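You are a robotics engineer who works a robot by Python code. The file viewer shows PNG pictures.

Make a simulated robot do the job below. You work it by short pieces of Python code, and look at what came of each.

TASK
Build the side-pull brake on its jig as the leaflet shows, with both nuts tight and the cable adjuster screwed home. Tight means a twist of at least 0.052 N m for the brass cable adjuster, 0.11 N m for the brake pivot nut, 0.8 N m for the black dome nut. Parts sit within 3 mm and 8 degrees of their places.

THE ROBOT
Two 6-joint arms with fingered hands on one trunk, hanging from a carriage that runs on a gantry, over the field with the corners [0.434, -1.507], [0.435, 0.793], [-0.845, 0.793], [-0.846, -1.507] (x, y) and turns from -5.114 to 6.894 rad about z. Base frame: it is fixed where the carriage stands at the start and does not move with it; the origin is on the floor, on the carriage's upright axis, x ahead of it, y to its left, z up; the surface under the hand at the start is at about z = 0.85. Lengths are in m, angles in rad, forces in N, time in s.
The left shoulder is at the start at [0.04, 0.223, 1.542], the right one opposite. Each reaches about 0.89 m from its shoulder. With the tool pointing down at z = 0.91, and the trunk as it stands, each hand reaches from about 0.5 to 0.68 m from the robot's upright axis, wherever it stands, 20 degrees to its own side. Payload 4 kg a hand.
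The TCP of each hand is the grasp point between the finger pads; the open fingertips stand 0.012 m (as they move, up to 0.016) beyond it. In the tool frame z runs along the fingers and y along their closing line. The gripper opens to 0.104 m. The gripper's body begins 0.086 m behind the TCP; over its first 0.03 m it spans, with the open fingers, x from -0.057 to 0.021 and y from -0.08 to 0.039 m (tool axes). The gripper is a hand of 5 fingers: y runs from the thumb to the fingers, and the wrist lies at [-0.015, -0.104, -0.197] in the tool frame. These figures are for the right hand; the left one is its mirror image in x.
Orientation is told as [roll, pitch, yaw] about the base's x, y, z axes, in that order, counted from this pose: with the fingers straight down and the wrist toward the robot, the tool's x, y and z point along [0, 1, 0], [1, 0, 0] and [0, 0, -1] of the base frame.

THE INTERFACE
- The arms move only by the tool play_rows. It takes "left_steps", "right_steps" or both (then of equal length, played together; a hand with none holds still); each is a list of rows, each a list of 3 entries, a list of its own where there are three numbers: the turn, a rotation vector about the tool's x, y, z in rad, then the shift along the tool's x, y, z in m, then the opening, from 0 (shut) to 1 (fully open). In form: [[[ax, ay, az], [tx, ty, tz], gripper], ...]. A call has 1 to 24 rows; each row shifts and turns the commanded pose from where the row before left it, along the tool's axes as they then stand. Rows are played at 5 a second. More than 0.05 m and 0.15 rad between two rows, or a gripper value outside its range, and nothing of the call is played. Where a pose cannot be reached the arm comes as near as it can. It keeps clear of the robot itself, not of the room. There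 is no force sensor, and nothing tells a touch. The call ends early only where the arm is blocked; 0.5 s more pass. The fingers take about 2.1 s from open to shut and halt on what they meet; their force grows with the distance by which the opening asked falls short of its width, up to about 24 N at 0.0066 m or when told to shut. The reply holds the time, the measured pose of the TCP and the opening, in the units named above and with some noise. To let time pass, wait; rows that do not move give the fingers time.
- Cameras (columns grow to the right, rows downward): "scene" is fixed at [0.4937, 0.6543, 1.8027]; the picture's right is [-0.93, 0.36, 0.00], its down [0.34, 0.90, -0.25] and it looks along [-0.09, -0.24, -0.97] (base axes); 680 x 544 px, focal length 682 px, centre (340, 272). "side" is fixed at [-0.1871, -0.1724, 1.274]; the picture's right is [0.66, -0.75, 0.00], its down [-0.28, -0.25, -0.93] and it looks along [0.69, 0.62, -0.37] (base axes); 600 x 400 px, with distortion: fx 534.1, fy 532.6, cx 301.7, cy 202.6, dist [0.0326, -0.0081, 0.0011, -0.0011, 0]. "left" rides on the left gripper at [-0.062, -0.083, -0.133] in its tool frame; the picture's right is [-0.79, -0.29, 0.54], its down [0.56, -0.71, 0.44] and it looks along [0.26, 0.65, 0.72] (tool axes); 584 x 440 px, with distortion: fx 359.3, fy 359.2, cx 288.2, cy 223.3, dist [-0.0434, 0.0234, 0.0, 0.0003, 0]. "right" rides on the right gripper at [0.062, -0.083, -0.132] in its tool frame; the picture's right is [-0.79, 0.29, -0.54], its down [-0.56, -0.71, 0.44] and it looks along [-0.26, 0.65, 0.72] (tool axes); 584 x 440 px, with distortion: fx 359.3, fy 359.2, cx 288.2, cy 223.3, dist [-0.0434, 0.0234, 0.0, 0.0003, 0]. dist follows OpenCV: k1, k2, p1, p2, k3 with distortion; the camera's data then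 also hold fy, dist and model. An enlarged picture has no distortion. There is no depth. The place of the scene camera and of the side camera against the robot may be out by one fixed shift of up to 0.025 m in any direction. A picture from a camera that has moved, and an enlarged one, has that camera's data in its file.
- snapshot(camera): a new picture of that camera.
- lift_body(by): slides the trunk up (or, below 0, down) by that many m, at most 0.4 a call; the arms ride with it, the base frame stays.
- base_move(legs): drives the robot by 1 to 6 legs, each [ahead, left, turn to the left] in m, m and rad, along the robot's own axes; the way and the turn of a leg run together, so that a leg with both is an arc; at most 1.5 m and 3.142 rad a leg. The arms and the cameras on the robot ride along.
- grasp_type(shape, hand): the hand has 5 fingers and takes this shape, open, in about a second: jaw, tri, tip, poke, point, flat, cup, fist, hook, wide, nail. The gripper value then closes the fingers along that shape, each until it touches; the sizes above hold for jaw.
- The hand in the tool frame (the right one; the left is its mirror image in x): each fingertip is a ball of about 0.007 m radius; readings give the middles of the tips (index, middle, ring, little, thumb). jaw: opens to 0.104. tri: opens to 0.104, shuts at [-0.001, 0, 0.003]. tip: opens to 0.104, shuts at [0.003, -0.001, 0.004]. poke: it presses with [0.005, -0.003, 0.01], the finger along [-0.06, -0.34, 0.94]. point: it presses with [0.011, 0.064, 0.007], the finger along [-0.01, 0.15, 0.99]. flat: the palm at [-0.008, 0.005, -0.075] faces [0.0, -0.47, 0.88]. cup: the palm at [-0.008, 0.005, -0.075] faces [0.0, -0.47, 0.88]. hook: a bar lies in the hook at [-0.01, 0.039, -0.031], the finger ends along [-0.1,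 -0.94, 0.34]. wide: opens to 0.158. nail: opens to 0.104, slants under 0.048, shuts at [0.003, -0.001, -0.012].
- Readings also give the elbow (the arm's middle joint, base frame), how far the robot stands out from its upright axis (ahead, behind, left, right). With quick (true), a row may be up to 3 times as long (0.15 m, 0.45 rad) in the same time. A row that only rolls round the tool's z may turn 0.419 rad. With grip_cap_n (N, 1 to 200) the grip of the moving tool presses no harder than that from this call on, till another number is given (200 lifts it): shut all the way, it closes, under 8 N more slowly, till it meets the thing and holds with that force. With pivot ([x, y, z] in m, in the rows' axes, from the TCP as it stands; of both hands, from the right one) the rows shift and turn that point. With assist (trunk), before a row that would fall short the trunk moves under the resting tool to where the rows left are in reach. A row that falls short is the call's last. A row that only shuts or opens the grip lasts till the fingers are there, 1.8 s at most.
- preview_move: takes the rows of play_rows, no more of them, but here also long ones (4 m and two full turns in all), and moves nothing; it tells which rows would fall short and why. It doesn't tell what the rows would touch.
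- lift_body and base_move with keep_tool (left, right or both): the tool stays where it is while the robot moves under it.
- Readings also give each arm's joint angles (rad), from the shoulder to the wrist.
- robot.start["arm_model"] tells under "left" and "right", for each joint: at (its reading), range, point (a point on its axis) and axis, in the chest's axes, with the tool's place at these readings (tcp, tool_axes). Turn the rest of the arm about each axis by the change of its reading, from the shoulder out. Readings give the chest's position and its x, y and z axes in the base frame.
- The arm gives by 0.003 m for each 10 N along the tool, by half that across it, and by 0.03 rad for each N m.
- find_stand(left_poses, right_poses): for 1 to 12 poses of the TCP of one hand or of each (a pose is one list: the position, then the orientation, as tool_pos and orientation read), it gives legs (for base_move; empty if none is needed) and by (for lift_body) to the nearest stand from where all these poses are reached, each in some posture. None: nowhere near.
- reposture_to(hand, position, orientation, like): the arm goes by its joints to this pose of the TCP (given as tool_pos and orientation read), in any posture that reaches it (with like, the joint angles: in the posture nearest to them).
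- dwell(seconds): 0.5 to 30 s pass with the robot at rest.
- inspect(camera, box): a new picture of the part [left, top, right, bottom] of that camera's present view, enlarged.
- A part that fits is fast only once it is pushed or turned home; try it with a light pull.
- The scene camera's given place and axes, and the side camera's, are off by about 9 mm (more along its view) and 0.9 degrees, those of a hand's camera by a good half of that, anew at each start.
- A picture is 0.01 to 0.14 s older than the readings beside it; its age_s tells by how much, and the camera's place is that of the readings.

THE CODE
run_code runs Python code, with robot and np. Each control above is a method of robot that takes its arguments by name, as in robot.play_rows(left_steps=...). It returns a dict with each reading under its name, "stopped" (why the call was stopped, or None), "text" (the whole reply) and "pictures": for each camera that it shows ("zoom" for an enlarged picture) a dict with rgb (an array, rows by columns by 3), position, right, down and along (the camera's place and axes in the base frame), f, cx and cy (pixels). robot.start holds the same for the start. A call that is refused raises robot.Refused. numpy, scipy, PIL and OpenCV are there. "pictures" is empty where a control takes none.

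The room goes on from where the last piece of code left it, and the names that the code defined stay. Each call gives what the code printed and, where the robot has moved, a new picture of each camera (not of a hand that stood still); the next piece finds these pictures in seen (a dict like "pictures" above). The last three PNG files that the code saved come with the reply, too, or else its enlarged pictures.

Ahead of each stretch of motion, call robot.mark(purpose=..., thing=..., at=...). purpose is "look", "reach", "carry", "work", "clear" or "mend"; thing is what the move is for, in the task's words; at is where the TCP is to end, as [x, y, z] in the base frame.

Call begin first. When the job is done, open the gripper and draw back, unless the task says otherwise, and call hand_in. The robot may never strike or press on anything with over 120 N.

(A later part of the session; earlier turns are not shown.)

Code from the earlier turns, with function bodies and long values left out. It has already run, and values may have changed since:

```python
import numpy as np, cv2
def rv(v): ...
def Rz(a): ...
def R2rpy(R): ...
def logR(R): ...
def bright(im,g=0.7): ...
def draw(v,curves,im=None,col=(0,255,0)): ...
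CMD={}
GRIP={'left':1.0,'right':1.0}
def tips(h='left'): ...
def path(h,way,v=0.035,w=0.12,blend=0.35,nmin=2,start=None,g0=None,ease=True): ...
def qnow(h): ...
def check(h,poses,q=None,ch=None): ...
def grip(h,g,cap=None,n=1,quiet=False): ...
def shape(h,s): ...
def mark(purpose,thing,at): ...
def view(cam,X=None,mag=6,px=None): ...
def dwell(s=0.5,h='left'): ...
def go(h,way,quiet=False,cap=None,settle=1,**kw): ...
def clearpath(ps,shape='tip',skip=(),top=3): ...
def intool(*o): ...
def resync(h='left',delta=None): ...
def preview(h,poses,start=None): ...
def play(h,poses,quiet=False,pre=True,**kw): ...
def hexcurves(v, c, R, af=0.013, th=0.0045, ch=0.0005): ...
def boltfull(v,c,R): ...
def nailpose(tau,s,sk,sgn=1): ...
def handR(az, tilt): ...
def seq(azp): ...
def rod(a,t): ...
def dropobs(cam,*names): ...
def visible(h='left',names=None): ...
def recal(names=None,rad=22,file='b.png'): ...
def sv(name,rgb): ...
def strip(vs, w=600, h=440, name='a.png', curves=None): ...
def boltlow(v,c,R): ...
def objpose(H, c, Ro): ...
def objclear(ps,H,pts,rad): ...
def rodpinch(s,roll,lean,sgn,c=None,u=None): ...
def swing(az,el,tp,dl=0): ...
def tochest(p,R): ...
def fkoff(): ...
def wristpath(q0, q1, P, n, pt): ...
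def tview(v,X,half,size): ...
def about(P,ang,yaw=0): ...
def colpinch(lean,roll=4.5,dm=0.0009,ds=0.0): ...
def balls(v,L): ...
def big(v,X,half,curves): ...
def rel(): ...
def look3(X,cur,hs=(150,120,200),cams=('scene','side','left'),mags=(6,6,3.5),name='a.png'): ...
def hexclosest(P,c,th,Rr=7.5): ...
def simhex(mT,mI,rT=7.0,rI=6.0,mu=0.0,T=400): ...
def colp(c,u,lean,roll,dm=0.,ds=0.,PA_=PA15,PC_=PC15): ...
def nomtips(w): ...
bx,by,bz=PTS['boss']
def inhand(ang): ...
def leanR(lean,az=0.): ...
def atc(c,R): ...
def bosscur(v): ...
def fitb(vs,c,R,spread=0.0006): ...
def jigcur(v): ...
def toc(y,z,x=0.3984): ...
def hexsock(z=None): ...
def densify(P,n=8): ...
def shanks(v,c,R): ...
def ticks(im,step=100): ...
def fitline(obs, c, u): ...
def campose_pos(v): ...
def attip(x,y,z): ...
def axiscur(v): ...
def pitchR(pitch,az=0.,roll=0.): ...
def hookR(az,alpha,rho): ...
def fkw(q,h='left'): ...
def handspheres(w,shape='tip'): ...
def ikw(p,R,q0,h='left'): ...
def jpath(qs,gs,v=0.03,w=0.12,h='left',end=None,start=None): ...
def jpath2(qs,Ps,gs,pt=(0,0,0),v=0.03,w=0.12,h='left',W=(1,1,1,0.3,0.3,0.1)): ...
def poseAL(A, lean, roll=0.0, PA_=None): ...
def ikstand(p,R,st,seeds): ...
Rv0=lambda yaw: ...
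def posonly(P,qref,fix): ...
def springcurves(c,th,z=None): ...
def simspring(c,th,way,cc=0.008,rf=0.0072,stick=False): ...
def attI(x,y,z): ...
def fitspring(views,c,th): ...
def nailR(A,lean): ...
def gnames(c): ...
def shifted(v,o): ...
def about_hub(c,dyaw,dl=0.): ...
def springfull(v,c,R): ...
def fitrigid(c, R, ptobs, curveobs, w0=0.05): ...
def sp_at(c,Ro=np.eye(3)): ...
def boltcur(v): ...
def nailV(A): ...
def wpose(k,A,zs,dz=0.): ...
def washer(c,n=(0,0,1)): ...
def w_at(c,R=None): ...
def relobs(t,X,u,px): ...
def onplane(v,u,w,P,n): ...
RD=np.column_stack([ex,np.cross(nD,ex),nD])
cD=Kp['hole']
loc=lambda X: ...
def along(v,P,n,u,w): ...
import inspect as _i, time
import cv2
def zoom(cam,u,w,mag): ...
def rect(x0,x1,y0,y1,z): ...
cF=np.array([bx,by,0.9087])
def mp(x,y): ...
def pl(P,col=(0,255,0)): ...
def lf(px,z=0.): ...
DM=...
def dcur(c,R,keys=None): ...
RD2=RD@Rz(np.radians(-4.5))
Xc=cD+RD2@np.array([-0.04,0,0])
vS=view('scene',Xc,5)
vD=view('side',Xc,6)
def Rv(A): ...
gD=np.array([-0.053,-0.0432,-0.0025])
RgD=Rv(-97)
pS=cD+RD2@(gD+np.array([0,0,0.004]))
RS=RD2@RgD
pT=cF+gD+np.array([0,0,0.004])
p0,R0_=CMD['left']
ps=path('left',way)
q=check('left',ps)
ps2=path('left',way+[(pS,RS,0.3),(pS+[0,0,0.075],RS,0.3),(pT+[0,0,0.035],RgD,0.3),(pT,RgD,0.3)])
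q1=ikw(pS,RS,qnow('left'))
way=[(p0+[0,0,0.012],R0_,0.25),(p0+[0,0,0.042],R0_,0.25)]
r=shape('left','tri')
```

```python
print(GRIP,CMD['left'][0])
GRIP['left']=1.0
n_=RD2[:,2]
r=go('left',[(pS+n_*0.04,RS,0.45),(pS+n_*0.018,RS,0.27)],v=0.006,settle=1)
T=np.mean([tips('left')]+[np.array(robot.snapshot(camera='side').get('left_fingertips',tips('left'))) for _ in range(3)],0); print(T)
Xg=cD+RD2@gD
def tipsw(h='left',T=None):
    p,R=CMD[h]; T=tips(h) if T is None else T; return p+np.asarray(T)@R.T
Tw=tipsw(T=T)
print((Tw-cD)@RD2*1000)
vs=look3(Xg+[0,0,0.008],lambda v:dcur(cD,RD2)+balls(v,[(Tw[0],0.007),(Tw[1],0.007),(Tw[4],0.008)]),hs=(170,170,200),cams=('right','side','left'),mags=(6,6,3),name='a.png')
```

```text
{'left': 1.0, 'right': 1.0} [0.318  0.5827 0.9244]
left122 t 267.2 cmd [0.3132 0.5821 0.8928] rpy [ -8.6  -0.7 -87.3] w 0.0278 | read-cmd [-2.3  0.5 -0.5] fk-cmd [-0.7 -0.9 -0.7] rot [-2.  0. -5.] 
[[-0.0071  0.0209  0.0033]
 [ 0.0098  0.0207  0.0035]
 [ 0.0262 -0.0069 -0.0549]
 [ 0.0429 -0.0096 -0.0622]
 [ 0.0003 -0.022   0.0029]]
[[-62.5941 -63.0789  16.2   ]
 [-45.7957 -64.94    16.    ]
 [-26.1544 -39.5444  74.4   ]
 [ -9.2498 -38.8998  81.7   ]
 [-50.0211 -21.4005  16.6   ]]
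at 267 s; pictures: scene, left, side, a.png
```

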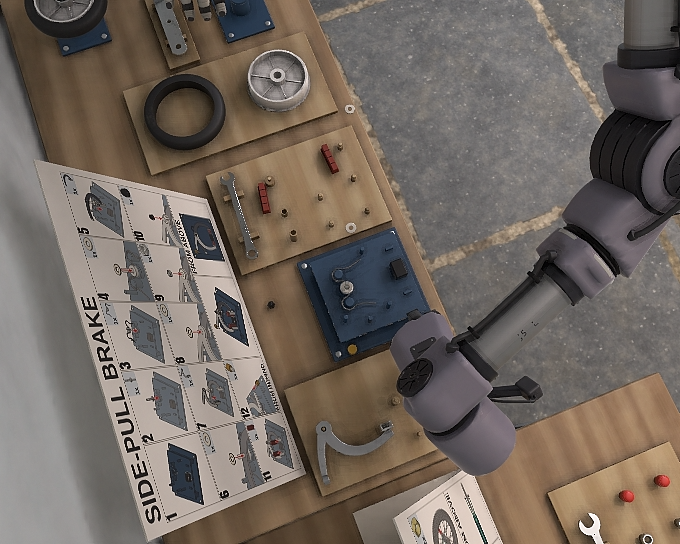

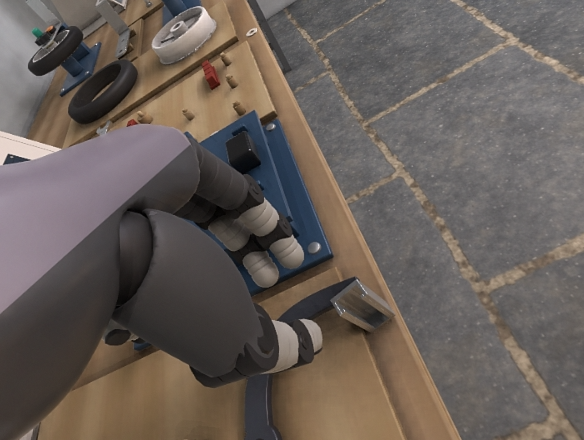

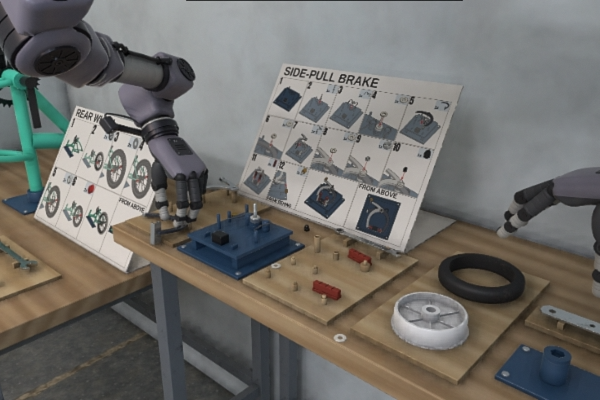

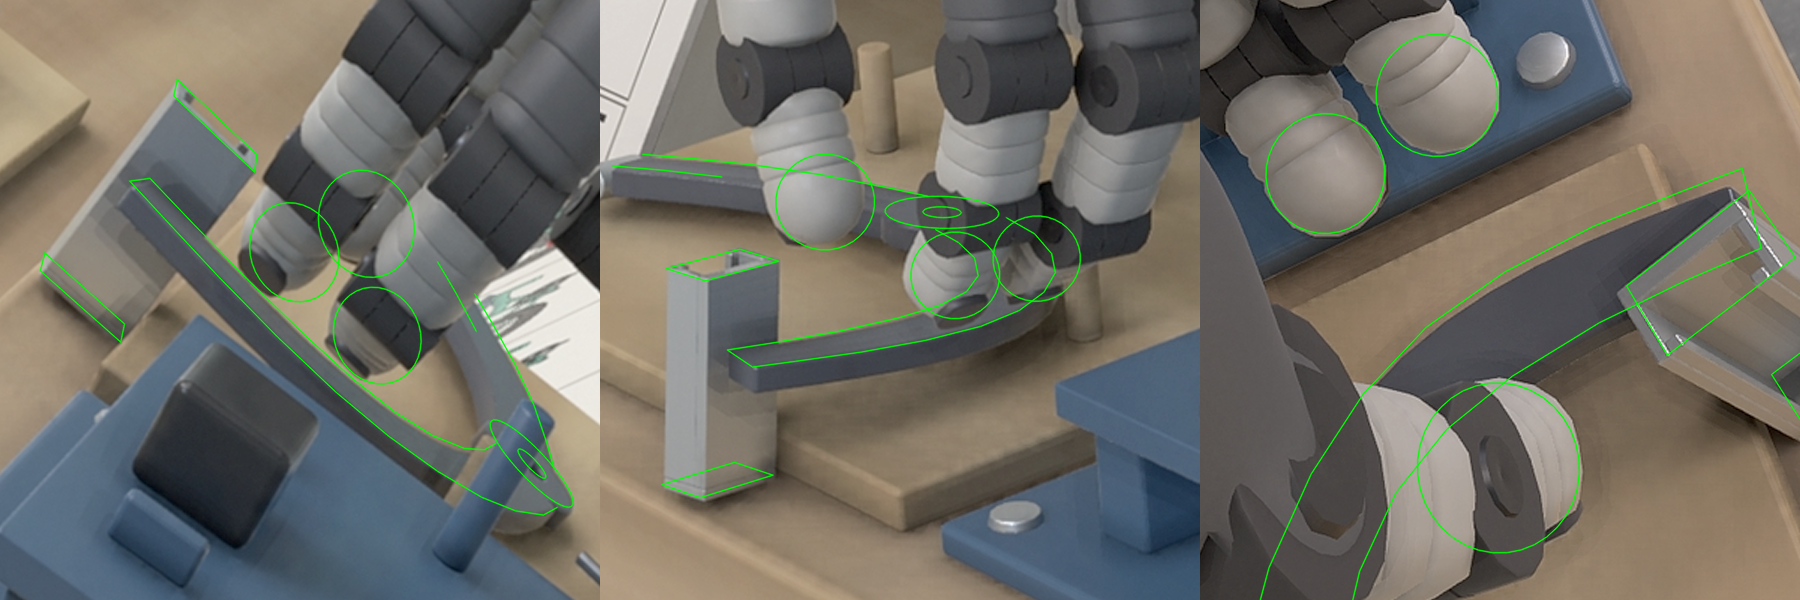

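```python
pg=pS-n_*0.0002+RD2@np.array([0.0008,-0.0003,0])
r=go('left',[(pg,RS,0.27)],v=0.006,settle=1)
r=grip('left',0.0,cap=12)
r=dwell(0.5)
T=tips('left'); print(T, r['left_width'] if isinstance(r,dict) else '')
Tw=tipsw(T=T); print((Tw-cD)@RD2*1000)
vs=look3(Xg,lambda v:dcur(cD,RD2)+balls(v,[(Tw[0],0.007),(Tw[1],0.007),(Tw[4],0.008)]),hs=(170,200,200),cams=('right','side','left'),mags=(6,6,3),name='a.png')
```

```text
left123 t 268.9 cmd [0.3114 0.5816 0.8747] rpy [ -8.6  -0.7 -87.3] w 0.0285 | read-cmd [-1.2  1.1  0.7] fk-cmd [ 0.  -0.3 -0.1] rot [-2.  0. -5.] 
left124 t 270.8 cmd [0.3114 0.5816 0.8747] rpy [ -8.6  -0.7 -87.3] w 0.0067 | read-cmd [-1.2  1.2  0.8] fk-cmd [-0.  -0.3 -0. ] rot [-2.  0. -5.] 
left125 t 271.3 cmd [0.3114 0.5816 0.8747] rpy [ -8.6  -0.7 -87.3] w 0.0066 | read-cmd [-1.2  1.1  0.8] fk-cmd [-0.  -0.3 -0. ] rot [-2.  0. -5.] 
[[-0.0059  0.0085  0.0044]
 [ 0.0097  0.0085  0.003 ]
 [ 0.0267 -0.0056 -0.0641]
 [ 0.0427 -0.009  -0.0694]
 [-0.0004 -0.0133  0.003 ]] 0.0066
[[-59.0919 -51.2176  -3.1   ]
 [-43.6082 -53.1188  -1.7   ]
 [-25.0165 -41.1957  65.4   ]
 [ -8.7215 -39.7709  70.7   ]
 [-50.9762 -30.2504  -1.7   ]]
at 271 s; pictures: scene, left, side, a.png
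```

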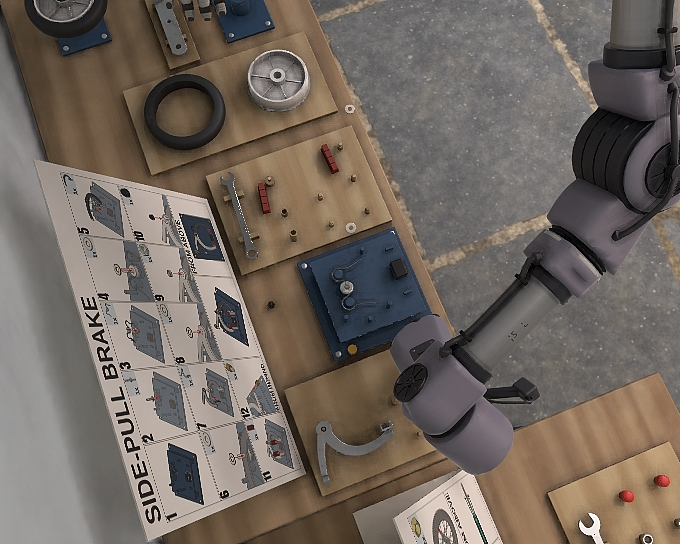

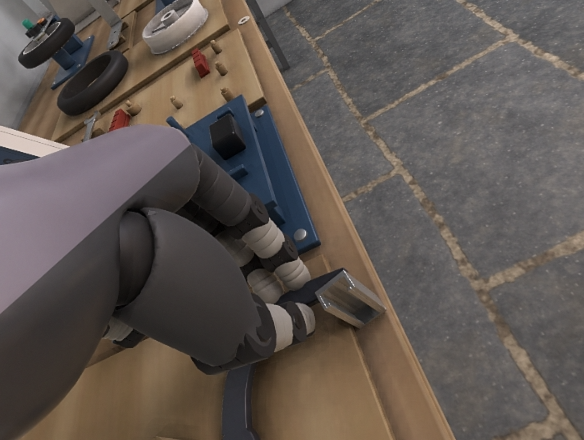

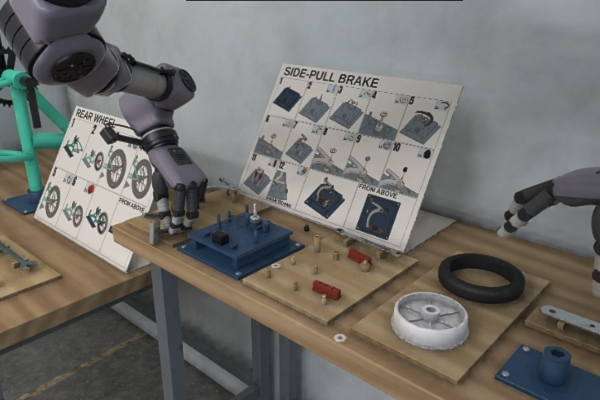

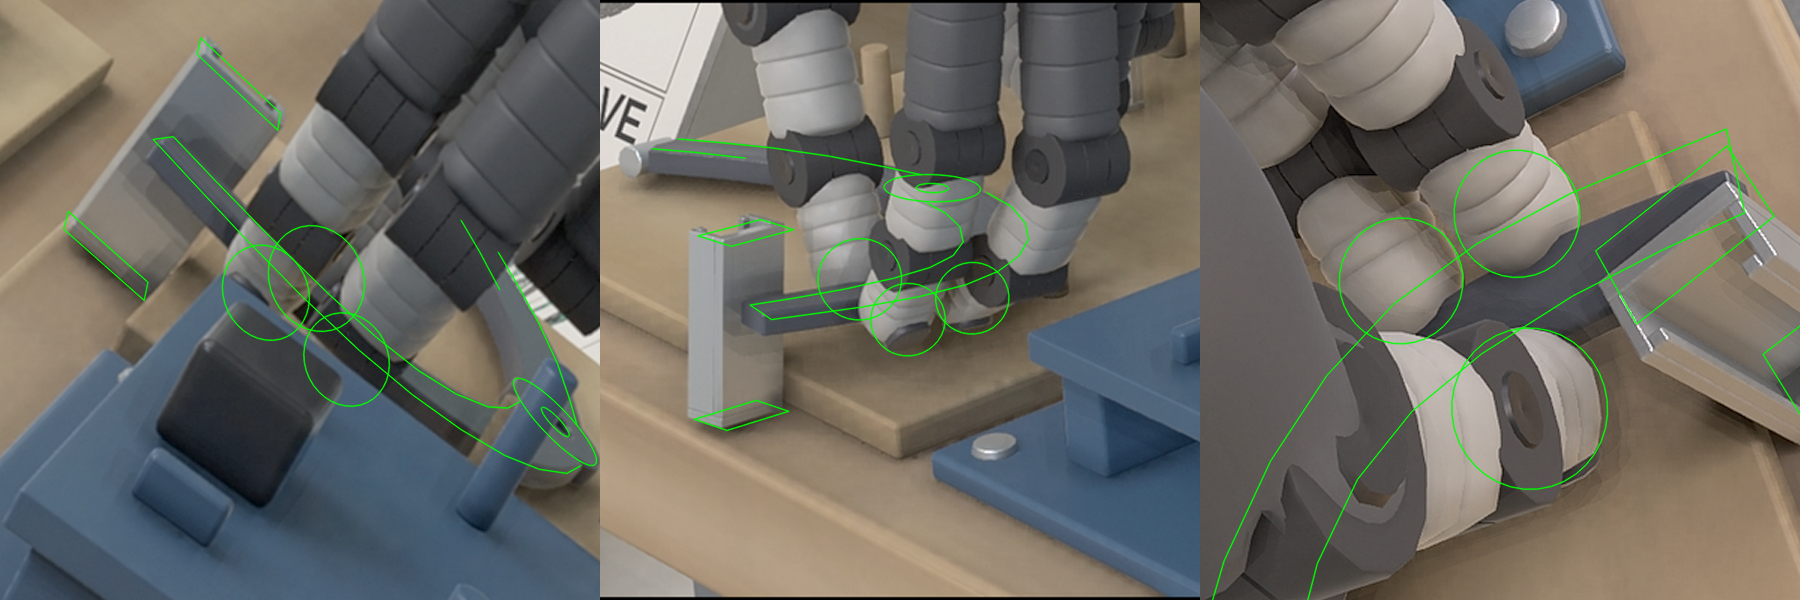

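```python
mark('carry','dark arm',pT)
HD=(RS.T@(cD+RD2@np.array([0,0.002,0])-pg),RS.T@RD2)
r=go('left',[(pg+np.array([0,0,0.018]),RS,0.0)],v=0.006,settle=2)
def held(H,h='left'): p,R=CMD[h]; return p+R@H[0],R@H[1]
c_,R_=held(HD)
print(tips('left'))
vs=look3(c_+R_@np.array([-0.04,-0.005,0]),lambda v:dcur(c_,R_),hs=(220,260,220),cams=('right','side','left'),mags=(5,5,1.5),name='a.png')
```

```text
left126 t 273.4 cmd [0.3114 0.5816 0.8927] rpy [ -8.6  -0.7 -87.3] w 0.0 | read-cmd [-1.3  1.4  1.3] fk-cmd [-0.6 -0.1 -0.5] rot [-2.  0. -5.] 
[[-0.0059  0.0045  0.004 ]
 [ 0.0102  0.0015  0.0018]
 [ 0.0256 -0.0075 -0.0575]
 [ 0.042  -0.0088 -0.0637]
 [ 0.0002 -0.0051  0.0029]]
at 273 s; pictures: scene, left, side, a.png
```

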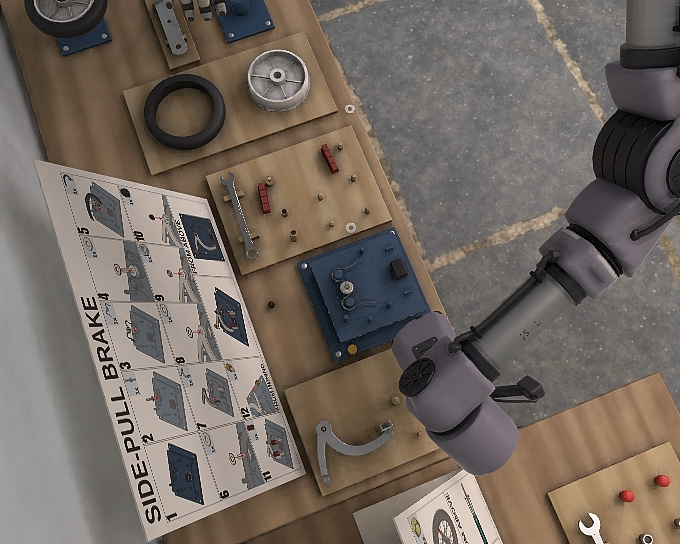

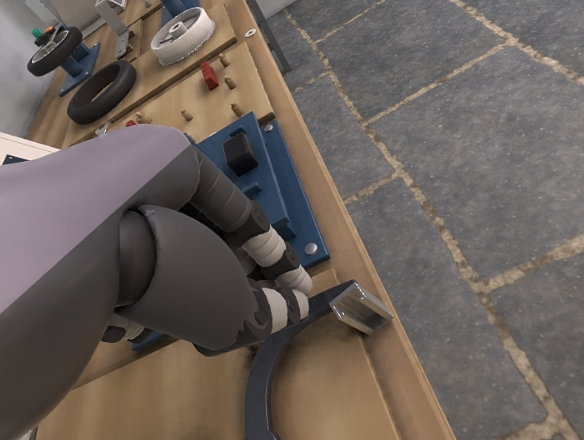

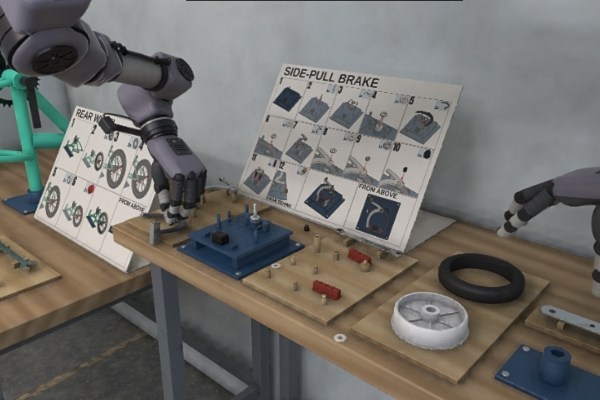

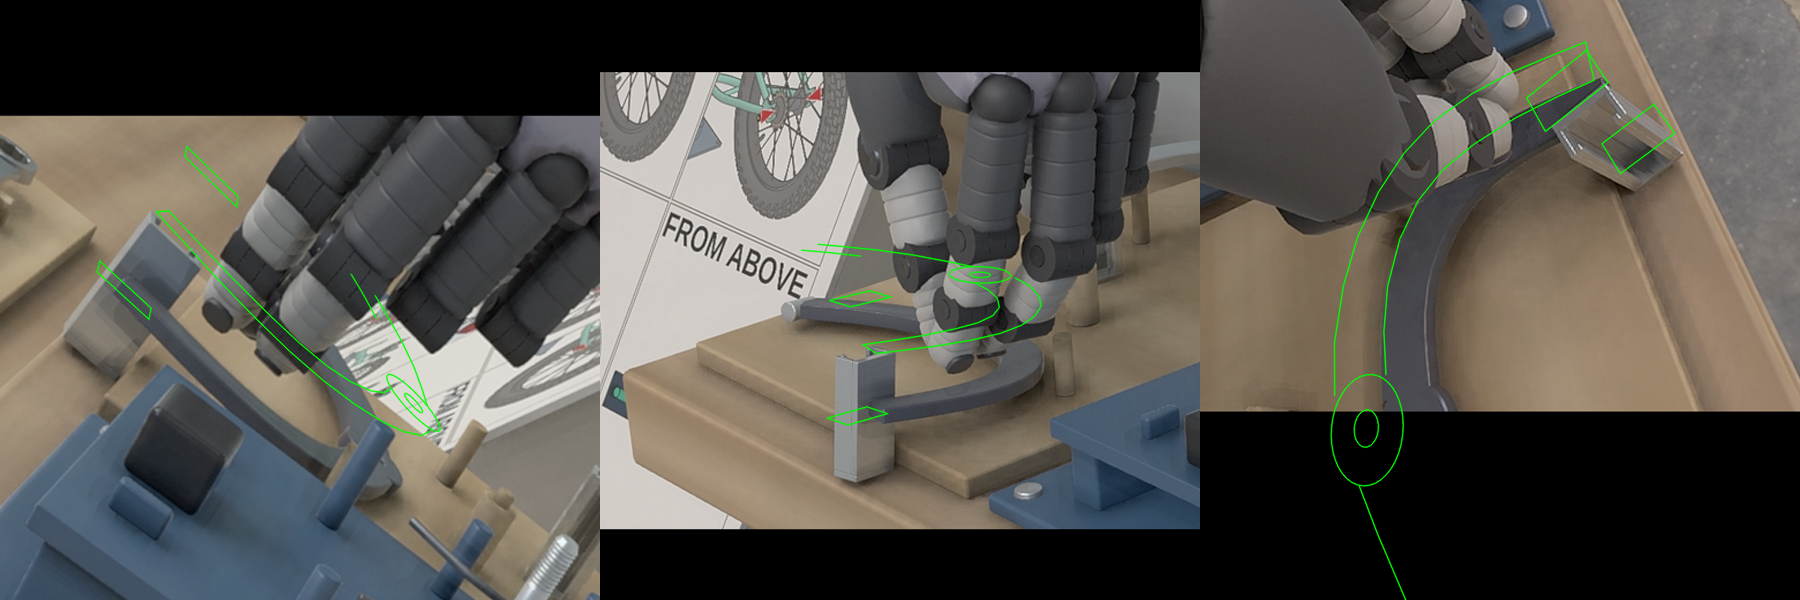

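```python
Xh=cD+RD2@np.array([-0.045,0.005,0])
vD=view('side',Xh,6); vLf=view('left',cD+RD2@np.array([-0.045,-0.02,0]),2.0); vR=view('right',cD+RD2@np.array([-0.045,-0.02,0]),6)
def up(im,f=2): return cv2.resize(im,None,fx=f,fy=f,interpolation=cv2.INTER_CUBIC)
def drawup(v,cur,f=2,g=0.7):
    vv={k:x for k,x in v.items() if not isinstance(k,tuple)}; vv['rgb']=up(bright(v['rgb'],g),f); vv['f']=v['f']*f; vv['cx']=(v['cx']+0.5)*f-0.5; vv['cy']=(v['cy']+0.5)*f-0.5
    return vv,draw(vv,cur,vv['rgb'].copy())
vD2,a=drawup(vD,dcur(cD,RD2)); vL2,b=drawup(vLf,dcur(cD,RD2)); vR2,c=drawup(vR,dcur(cD,RD2))
sv('a.png',a); sv('b.png',b); sv('c.png',c)
```

```text
at 273 s; pictures: a.png, b.png, c.png
```

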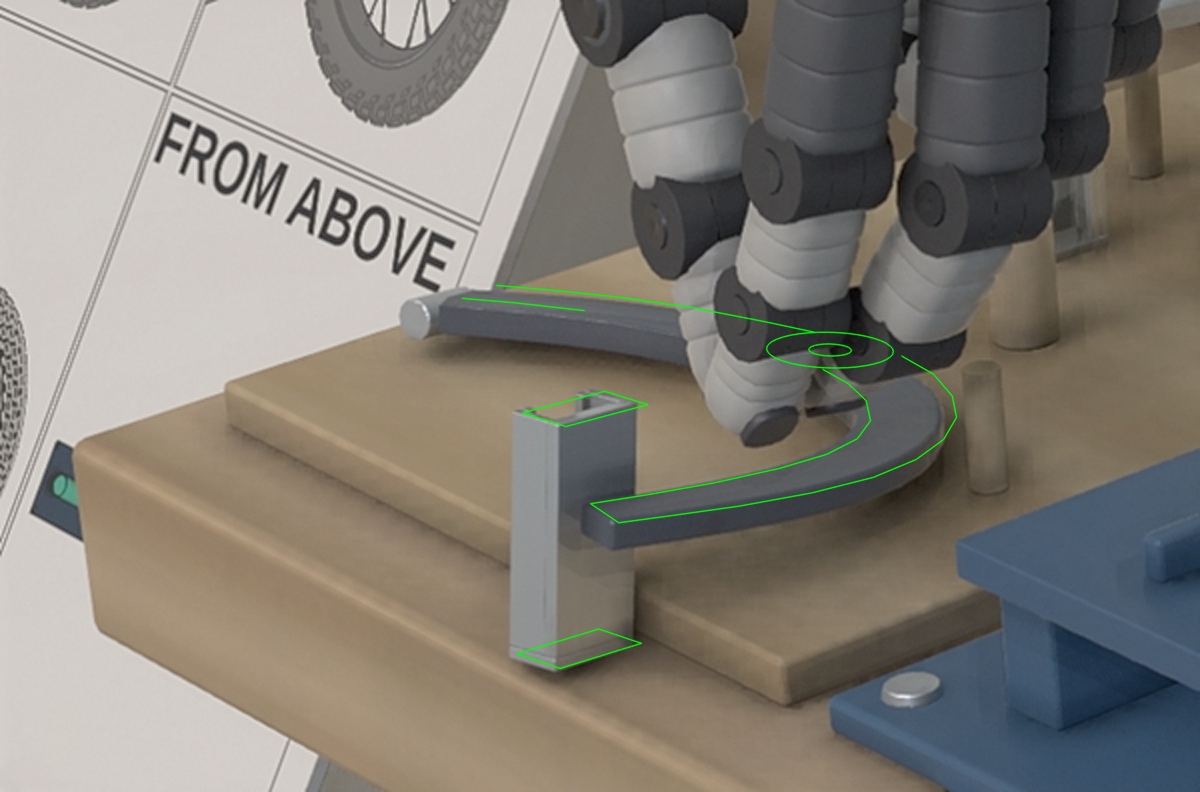

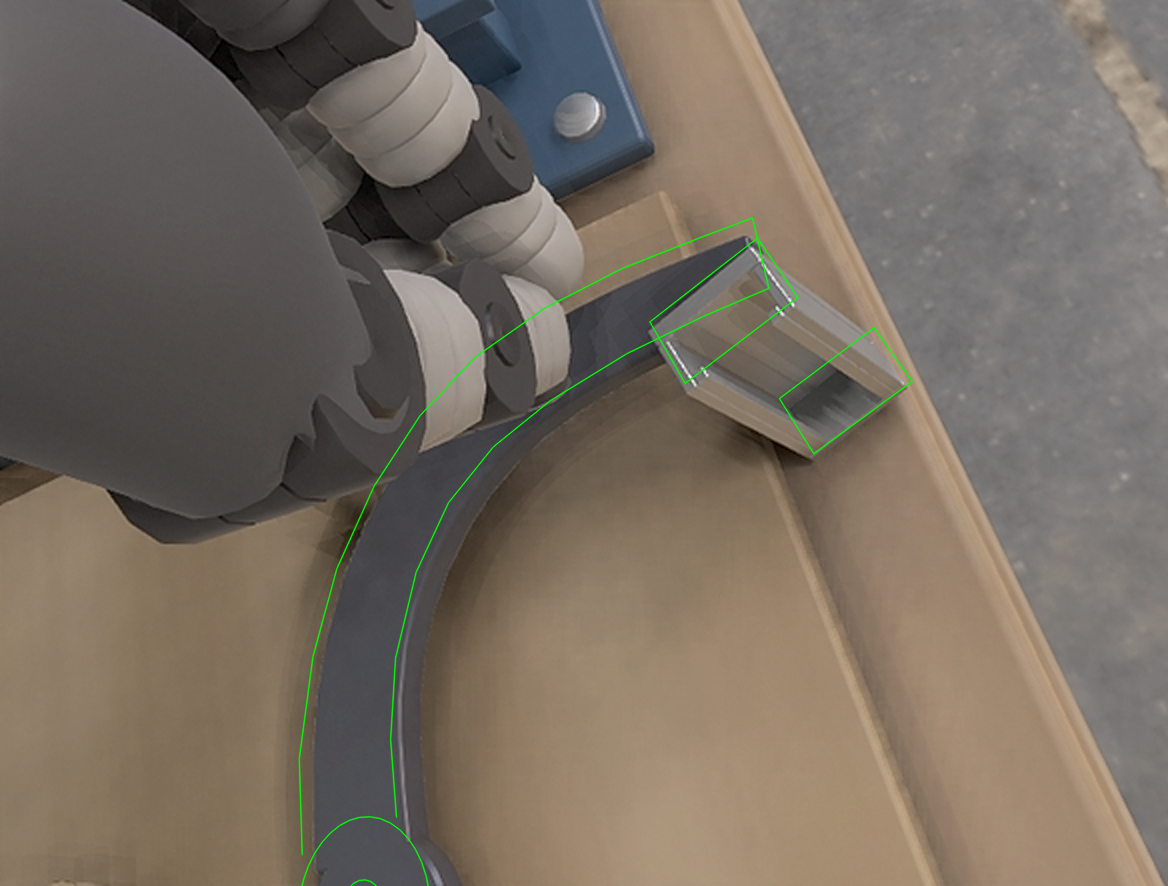

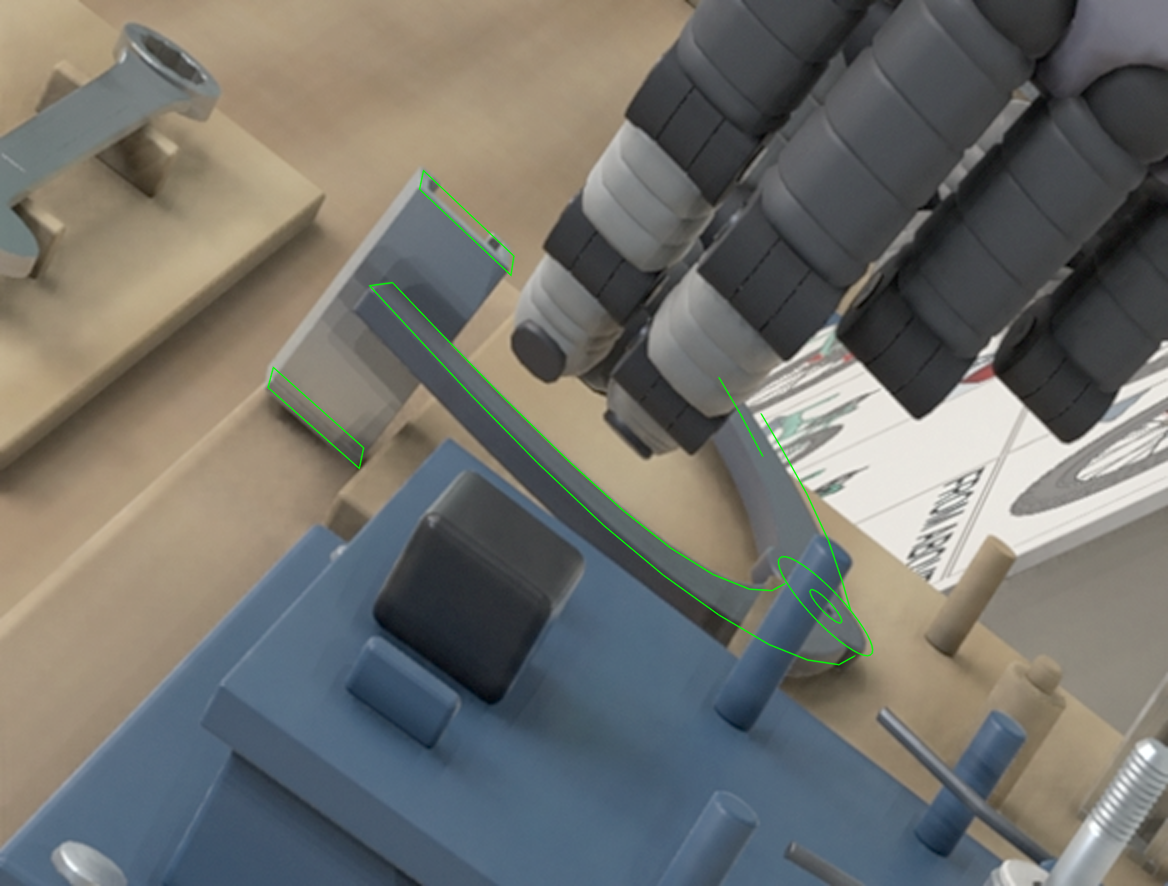

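```python
hb=cD+RD2@np.array([-0.0776,-0.0264,0]); Q=Rz(0.018)
cD1=hb+Q@(cD-hb)+np.array([-0.0008,0.0013,0]); RD3=Q@RD2; n_=RD3[:,2]
gD=np.array([-0.049,-0.0437,-0.0032]); a_=np.array([np.cos(np.radians(-94.3)),np.sin(np.radians(-94.3)),0])
t_=np.cross(a_,[0,0,-1.])
RgD=rv(t_*np.radians(-4))@Rv(-94.3)
print('tool y in model',RgD[:,1])   # want fingers higher than the thumb: +z
if RgD[2,1]<0: RgD=rv(t_*np.radians(4))@Rv(-94.3)
RS=RD3@RgD
cT=np.array([0.0008,-0.0019,0.0034])   # bar centre in the tool frame when shut on it
bias=np.array([-0.0008,0.0008,0.0006])
pg=cD1+RD3@gD-RS@cT-bias
print(pg,R2rpy(RS))
mark('mend','dark arm',pg)
r=go('left',[(pg+n_*0.016,RS,0.27),(pg+n_*0.015,RS,0.27)],v=0.004,settle=1,cap=200)
r=go('left',[(pg,RS,0.27)],v=0.005,settle=2)
T=tips('left'); Tw=tipsw(T=T); print((Tw-cD1)@RD3*1000)
Xg=cD1+RD3@gD
vs=look3(Xg,lambda v:dcur(cD1,RD3)+balls(v,[(Tw[0],0.007),(Tw[1],0.007),(Tw[4],0.008)]),hs=(130,130,200),cams=('right','side','left'),mags=(6,6,3),name='a.png')
```

```text
tool y in model [-0.0748 -0.9948  0.0698]
[0.314  0.5813 0.8728] [-0.1503 -0.0733 -1.4431]
left127 t 275.0 cmd [0.3162 0.5816 0.8876] rpy [ -8.5  -4.2 -82.7] w 0.026 | read-cmd [ 0.2  1.4 -0.2] fk-cmd [-0.7 -0.3 -0.7] rot [ 1. -2. -1.] 
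left128 t 276.6 cmd [0.314  0.5813 0.8728] rpy [ -8.5  -4.2 -82.7] w 0.026 | read-cmd [-0.7  0.6  0.4] fk-cmd [0.1 0.  0.3] rot [ 1. -2. -1.] 
[[-57.6877 -66.9925  -2.7863]
 [-40.8288 -68.1741  -2.9928]
 [-22.4635 -37.317   53.9034]
 [ -6.9196 -35.9814  60.9463]
 [-47.5351 -25.3279  -4.1409]]
at 277 s; pictures: scene, left, side, a.png
```

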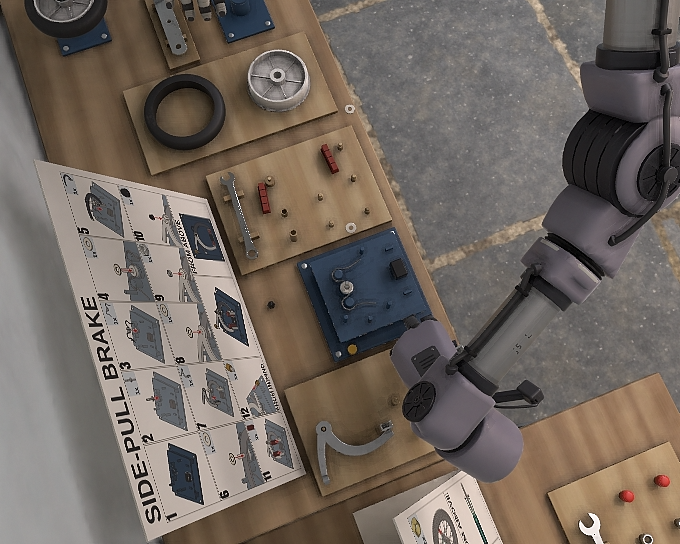

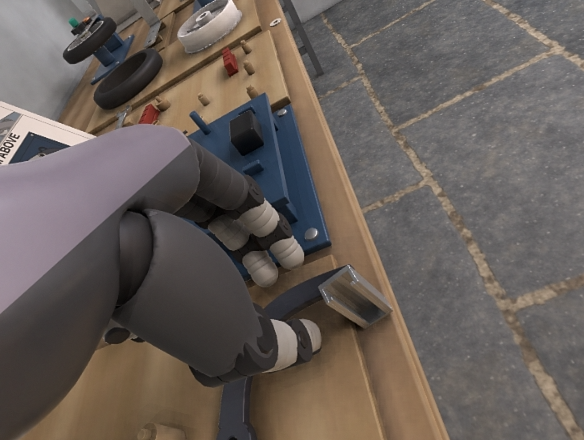

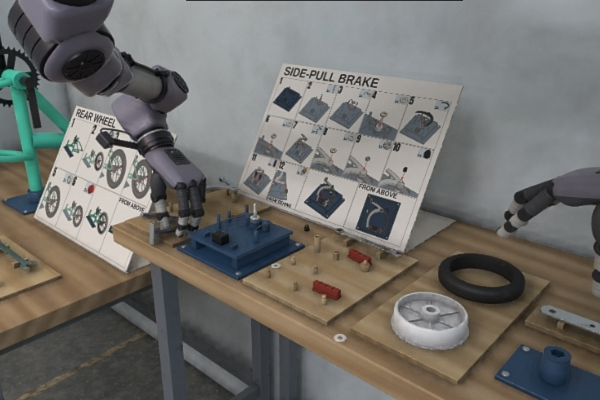

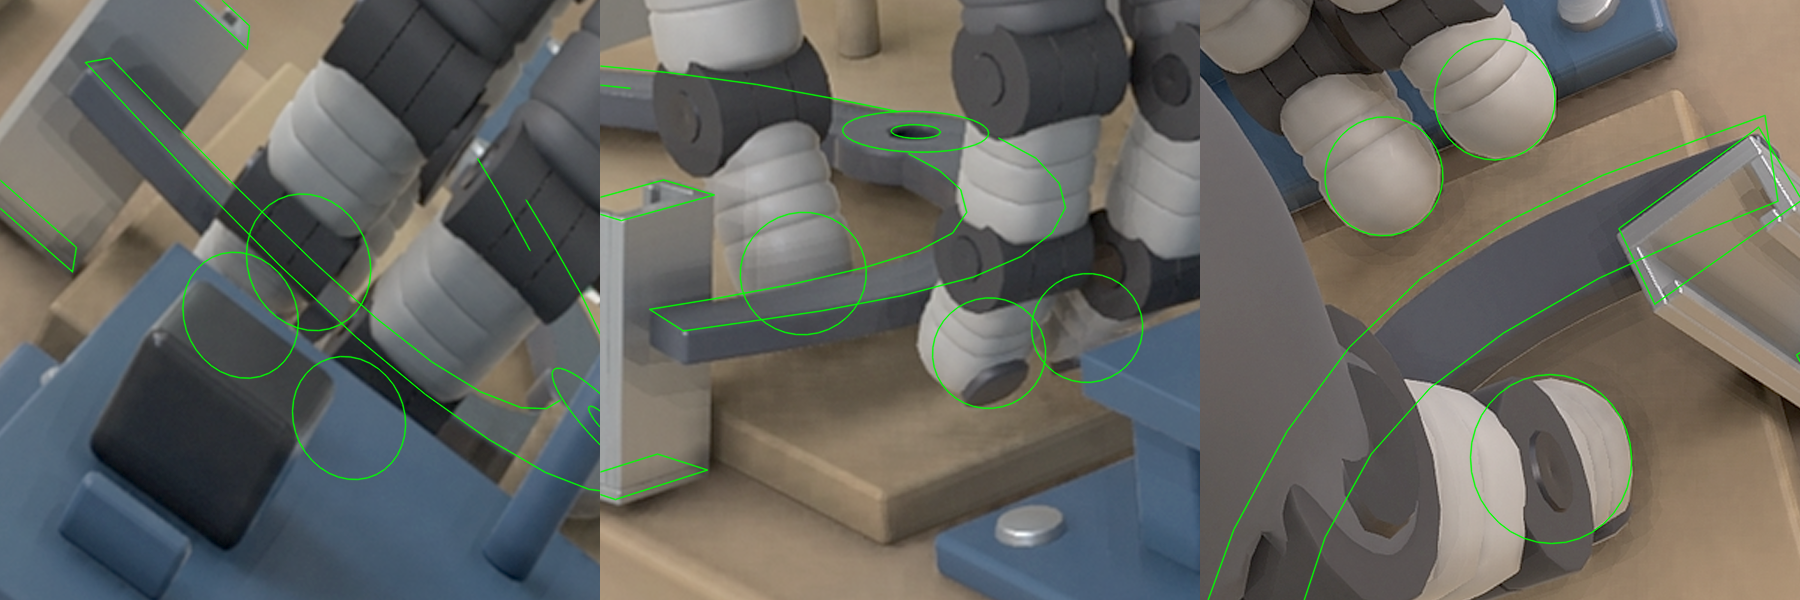

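```python
pg=pg+np.array([0.0003,0.0005,-0.0023])
r=go('left',[(pg,RS,0.27)],v=0.003,settle=1)
r=grip('left',0.0,cap=16)
r=dwell(0.5)
T=tips('left'); Tw=tipsw(T=T); print(T); print((Tw-cD1)@RD3*1000)
vs=look3(Xg,lambda v:dcur(cD1,RD3)+balls(v,[(Tw[0],0.007),(Tw[1],0.007),(Tw[4],0.008)]),hs=(130,130,200),cams=('right','side','left'),mags=(6,6,3),name='a.png')
```

```text
left129 t 277.5 cmd [0.3143 0.5818 0.8705] rpy [ -8.5  -4.2 -82.7] w 0.0262 | read-cmd [-1.8  1.6  0.4] fk-cmd [-1.5  0.2 -0.1] rot [ 1. -2. -1.] 
left130 t 278.8 cmd [0.3143 0.5818 0.8705] rpy [ -8.5  -4.1 -82.7] w 0.0062 | read-cmd [-1.9  1.6  0.1] fk-cmd [-1.1  0.4 -0.3] rot [ 3. -2. -1.] 
left131 t 279.3 cmd [0.3143 0.5818 0.8705] rpy [ -8.5  -4.2 -82.7] w 0.0068 | read-cmd [-1.8  1.4  0. ] fk-cmd [-0.5  0.5  0.3] rot [ 1. -2. -1.] 
[[-0.0065  0.0096  0.0041]
 [ 0.0099  0.0101  0.0042]
 [ 0.0261 -0.0067 -0.0613]
 [ 0.0418 -0.0088 -0.067 ]
 [ 0.0004 -0.0107  0.0025]]
[[-55.6996 -55.1649  -5.8075]
 [-39.3837 -56.8989  -5.8723]
 [-21.6302 -36.8455  58.2962]
 [ -5.7875 -35.5371  63.8358]
 [-47.2923 -35.3774  -5.6274]]
at 279 s; pictures: scene, left, side, a.png
```

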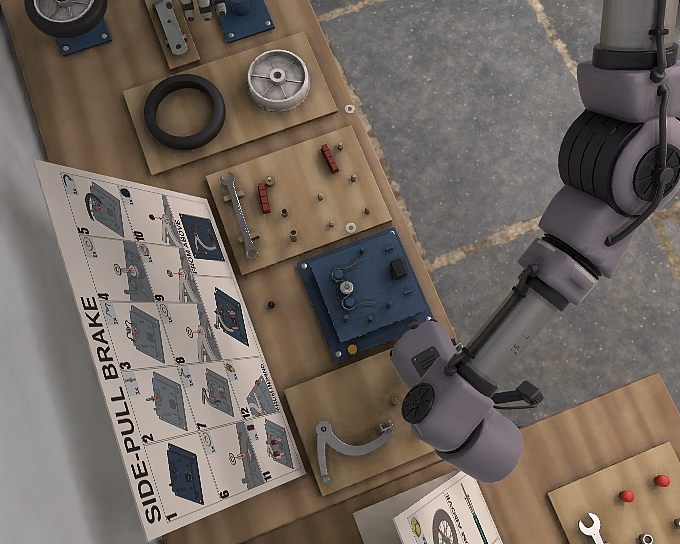

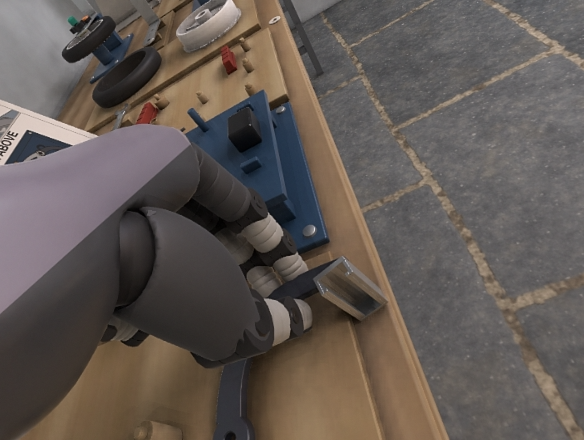

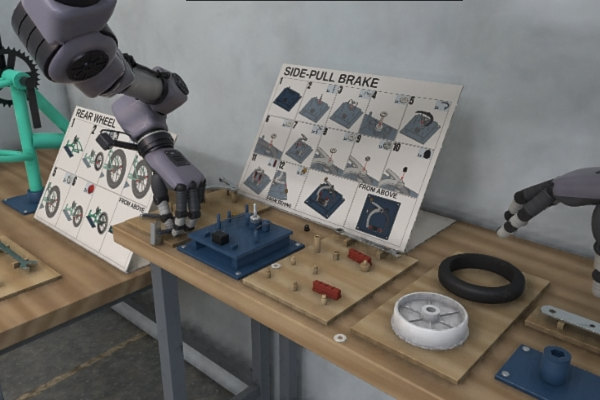

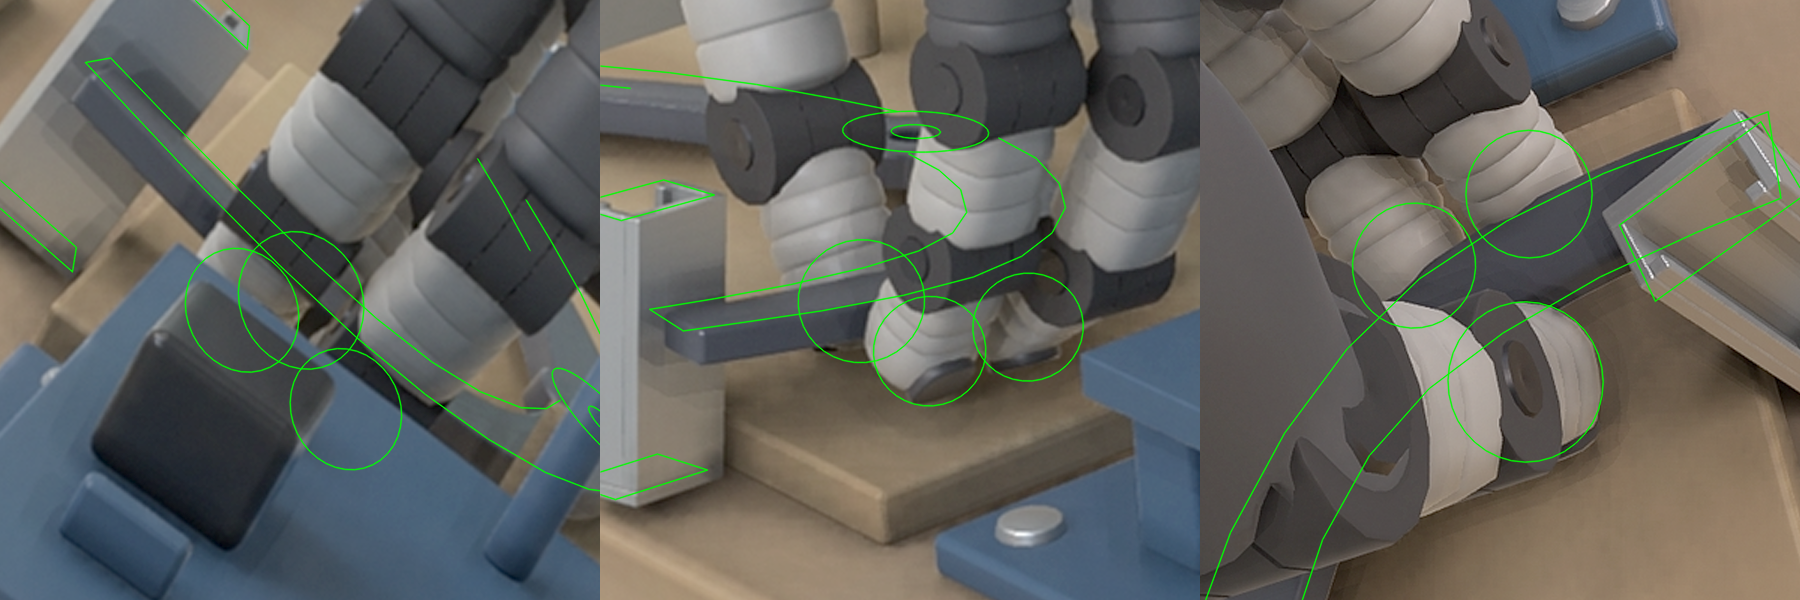

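```python
mark('carry','dark arm',pT)
HD=(RS.T@(cD1+np.array([-0.0003,-0.0015,0])-pg),RS.T@RD3)
r=go('left',[(pg+np.array([0,0,0.008]),RS,0.0)],v=0.002,settle=2)
c_,R_=held(HD)
print(tips('left'))
vs=look3(c_+R_@np.array([-0.04,-0.005,0]),lambda v:dcur(c_,R_),hs=(200,230,200),cams=('right','side','left'),mags=(6,6,1.7),name='a.png')
```

```text
left132 t 281.5 cmd [0.3143 0.5818 0.8785] rpy [ -8.5  -4.2 -82.7] w 0.0063 | read-cmd [-1.1  0.5  0.7] fk-cmd [-0.5 -0.1 -0.1] rot [ 1. -2. -1.] 
[[-0.0065  0.0096  0.0041]
 [ 0.0099  0.0101  0.0042]
 [ 0.0275 -0.0046 -0.0649]
 [ 0.0423 -0.0076 -0.0694]
 [ 0.0004 -0.0107  0.0025]]
at 282 s; pictures: scene, left, side, a.png
```

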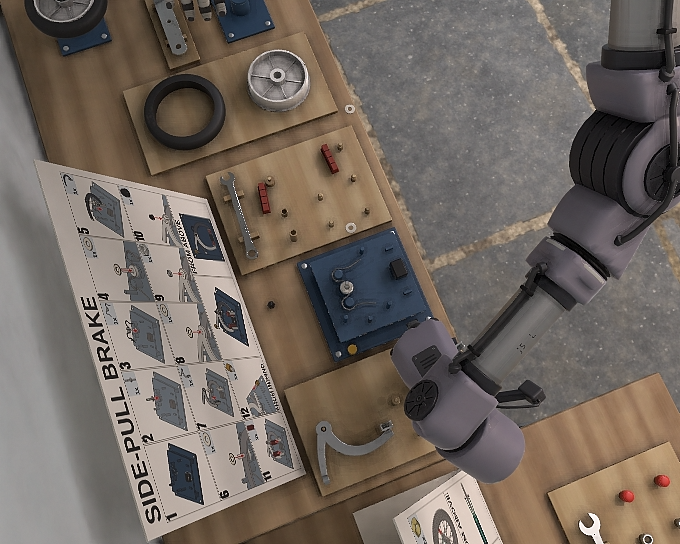

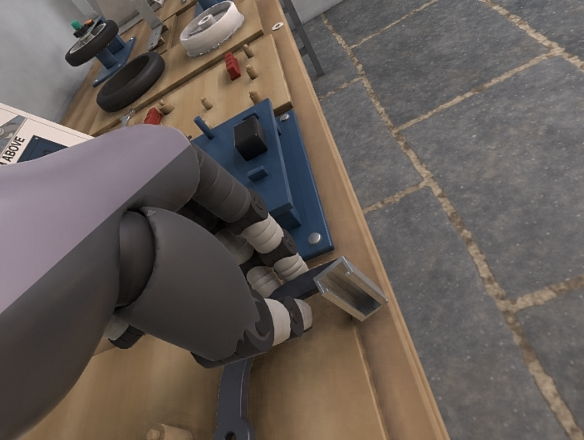

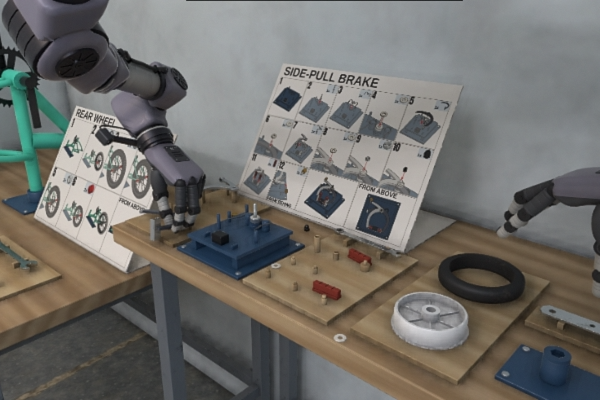

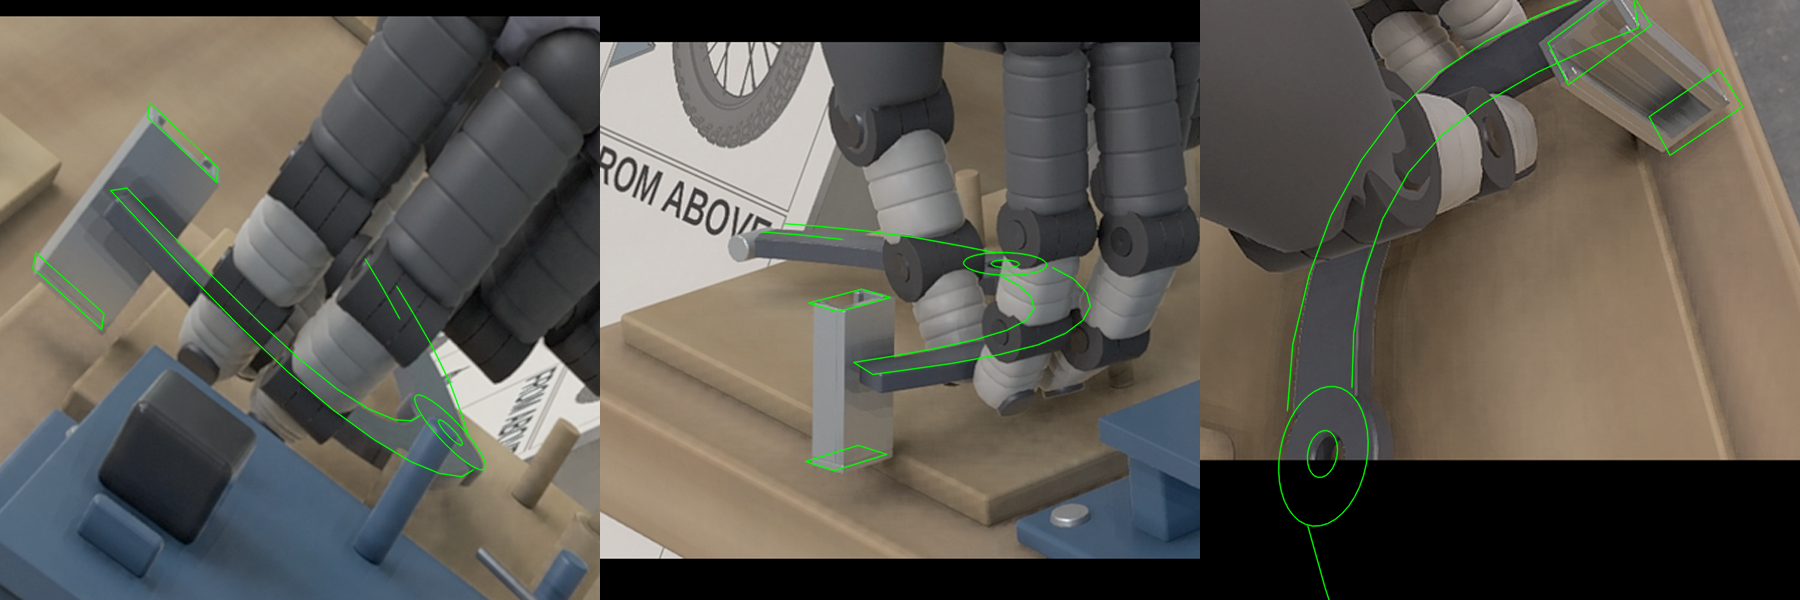

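```python
HD=(HD[0]+RS.T@np.array([0,0,-0.0006]),HD[1])
Rt=Rz(np.radians(-1.3)); cH=np.array([bx,by,0.9272+0.005+0.005])
pH,RH=objpose(HD,cH,Rt)
p0,R0_=CMD['left']
Rm=rv(0.5*logR(RH@R0_.T))@R0_
way=[(p0+[0,0,0.055],Rm,0.0),(np.array([0.5*(p0[0]+pH[0]),0.5*(p0[1]+pH[1]),pH[2]+0.016]),RH,0.0),(pH+[0,0.004,0.008],RH,0.0),(pH,RH,0.0)]
ps=path('left',way,v=0.02)
Dpts=np.vstack([densify(P) for P in DM.values()]+[densify(P)-[0,0,0.005] for k,P in DM.items() if k[0]!='h'])
print(len(ps),objclear(ps[2:],HD,Dpts,0.0), pH,np.degrees(R2rpy(RH)))
r=go('left',way,v=0.02,settle=2)
c_,R_=held(HD); print(tips('left'))
vs=look3(c_+np.array([0,0,-0.005]),lambda v:dcur(c_,R_)+boltcur(v),hs=(130,130,130),cams=('right','side','scene'),mags=(6,6,6),name='a.png')
```

```text
14 [(0.0084, 'bolt', 11), (0.015, 'block', 11), (0.0265, 'post4', 11), (0.0282, 'hub', 11)] [0.3458 0.4191 0.9355] [ -0.   -4.  -95.6]
left133 t 284.8 cmd [0.3458 0.4191 0.9355] rpy [  0.   -4.  -95.7] w 0.0046 | read-cmd [-1.3  1.2 -0.4] fk-cmd [-0.4 -0.1 -0.2] rot [-0.  0. -1.] 
[[-0.0065  0.0096  0.0041]
 [ 0.0099  0.0101  0.0042]
 [ 0.0263 -0.0036 -0.0654]
 [ 0.043  -0.0061 -0.0712]
 [ 0.0004 -0.0107  0.0025]]
at 285 s; pictures: scene, left, side, a.png
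```

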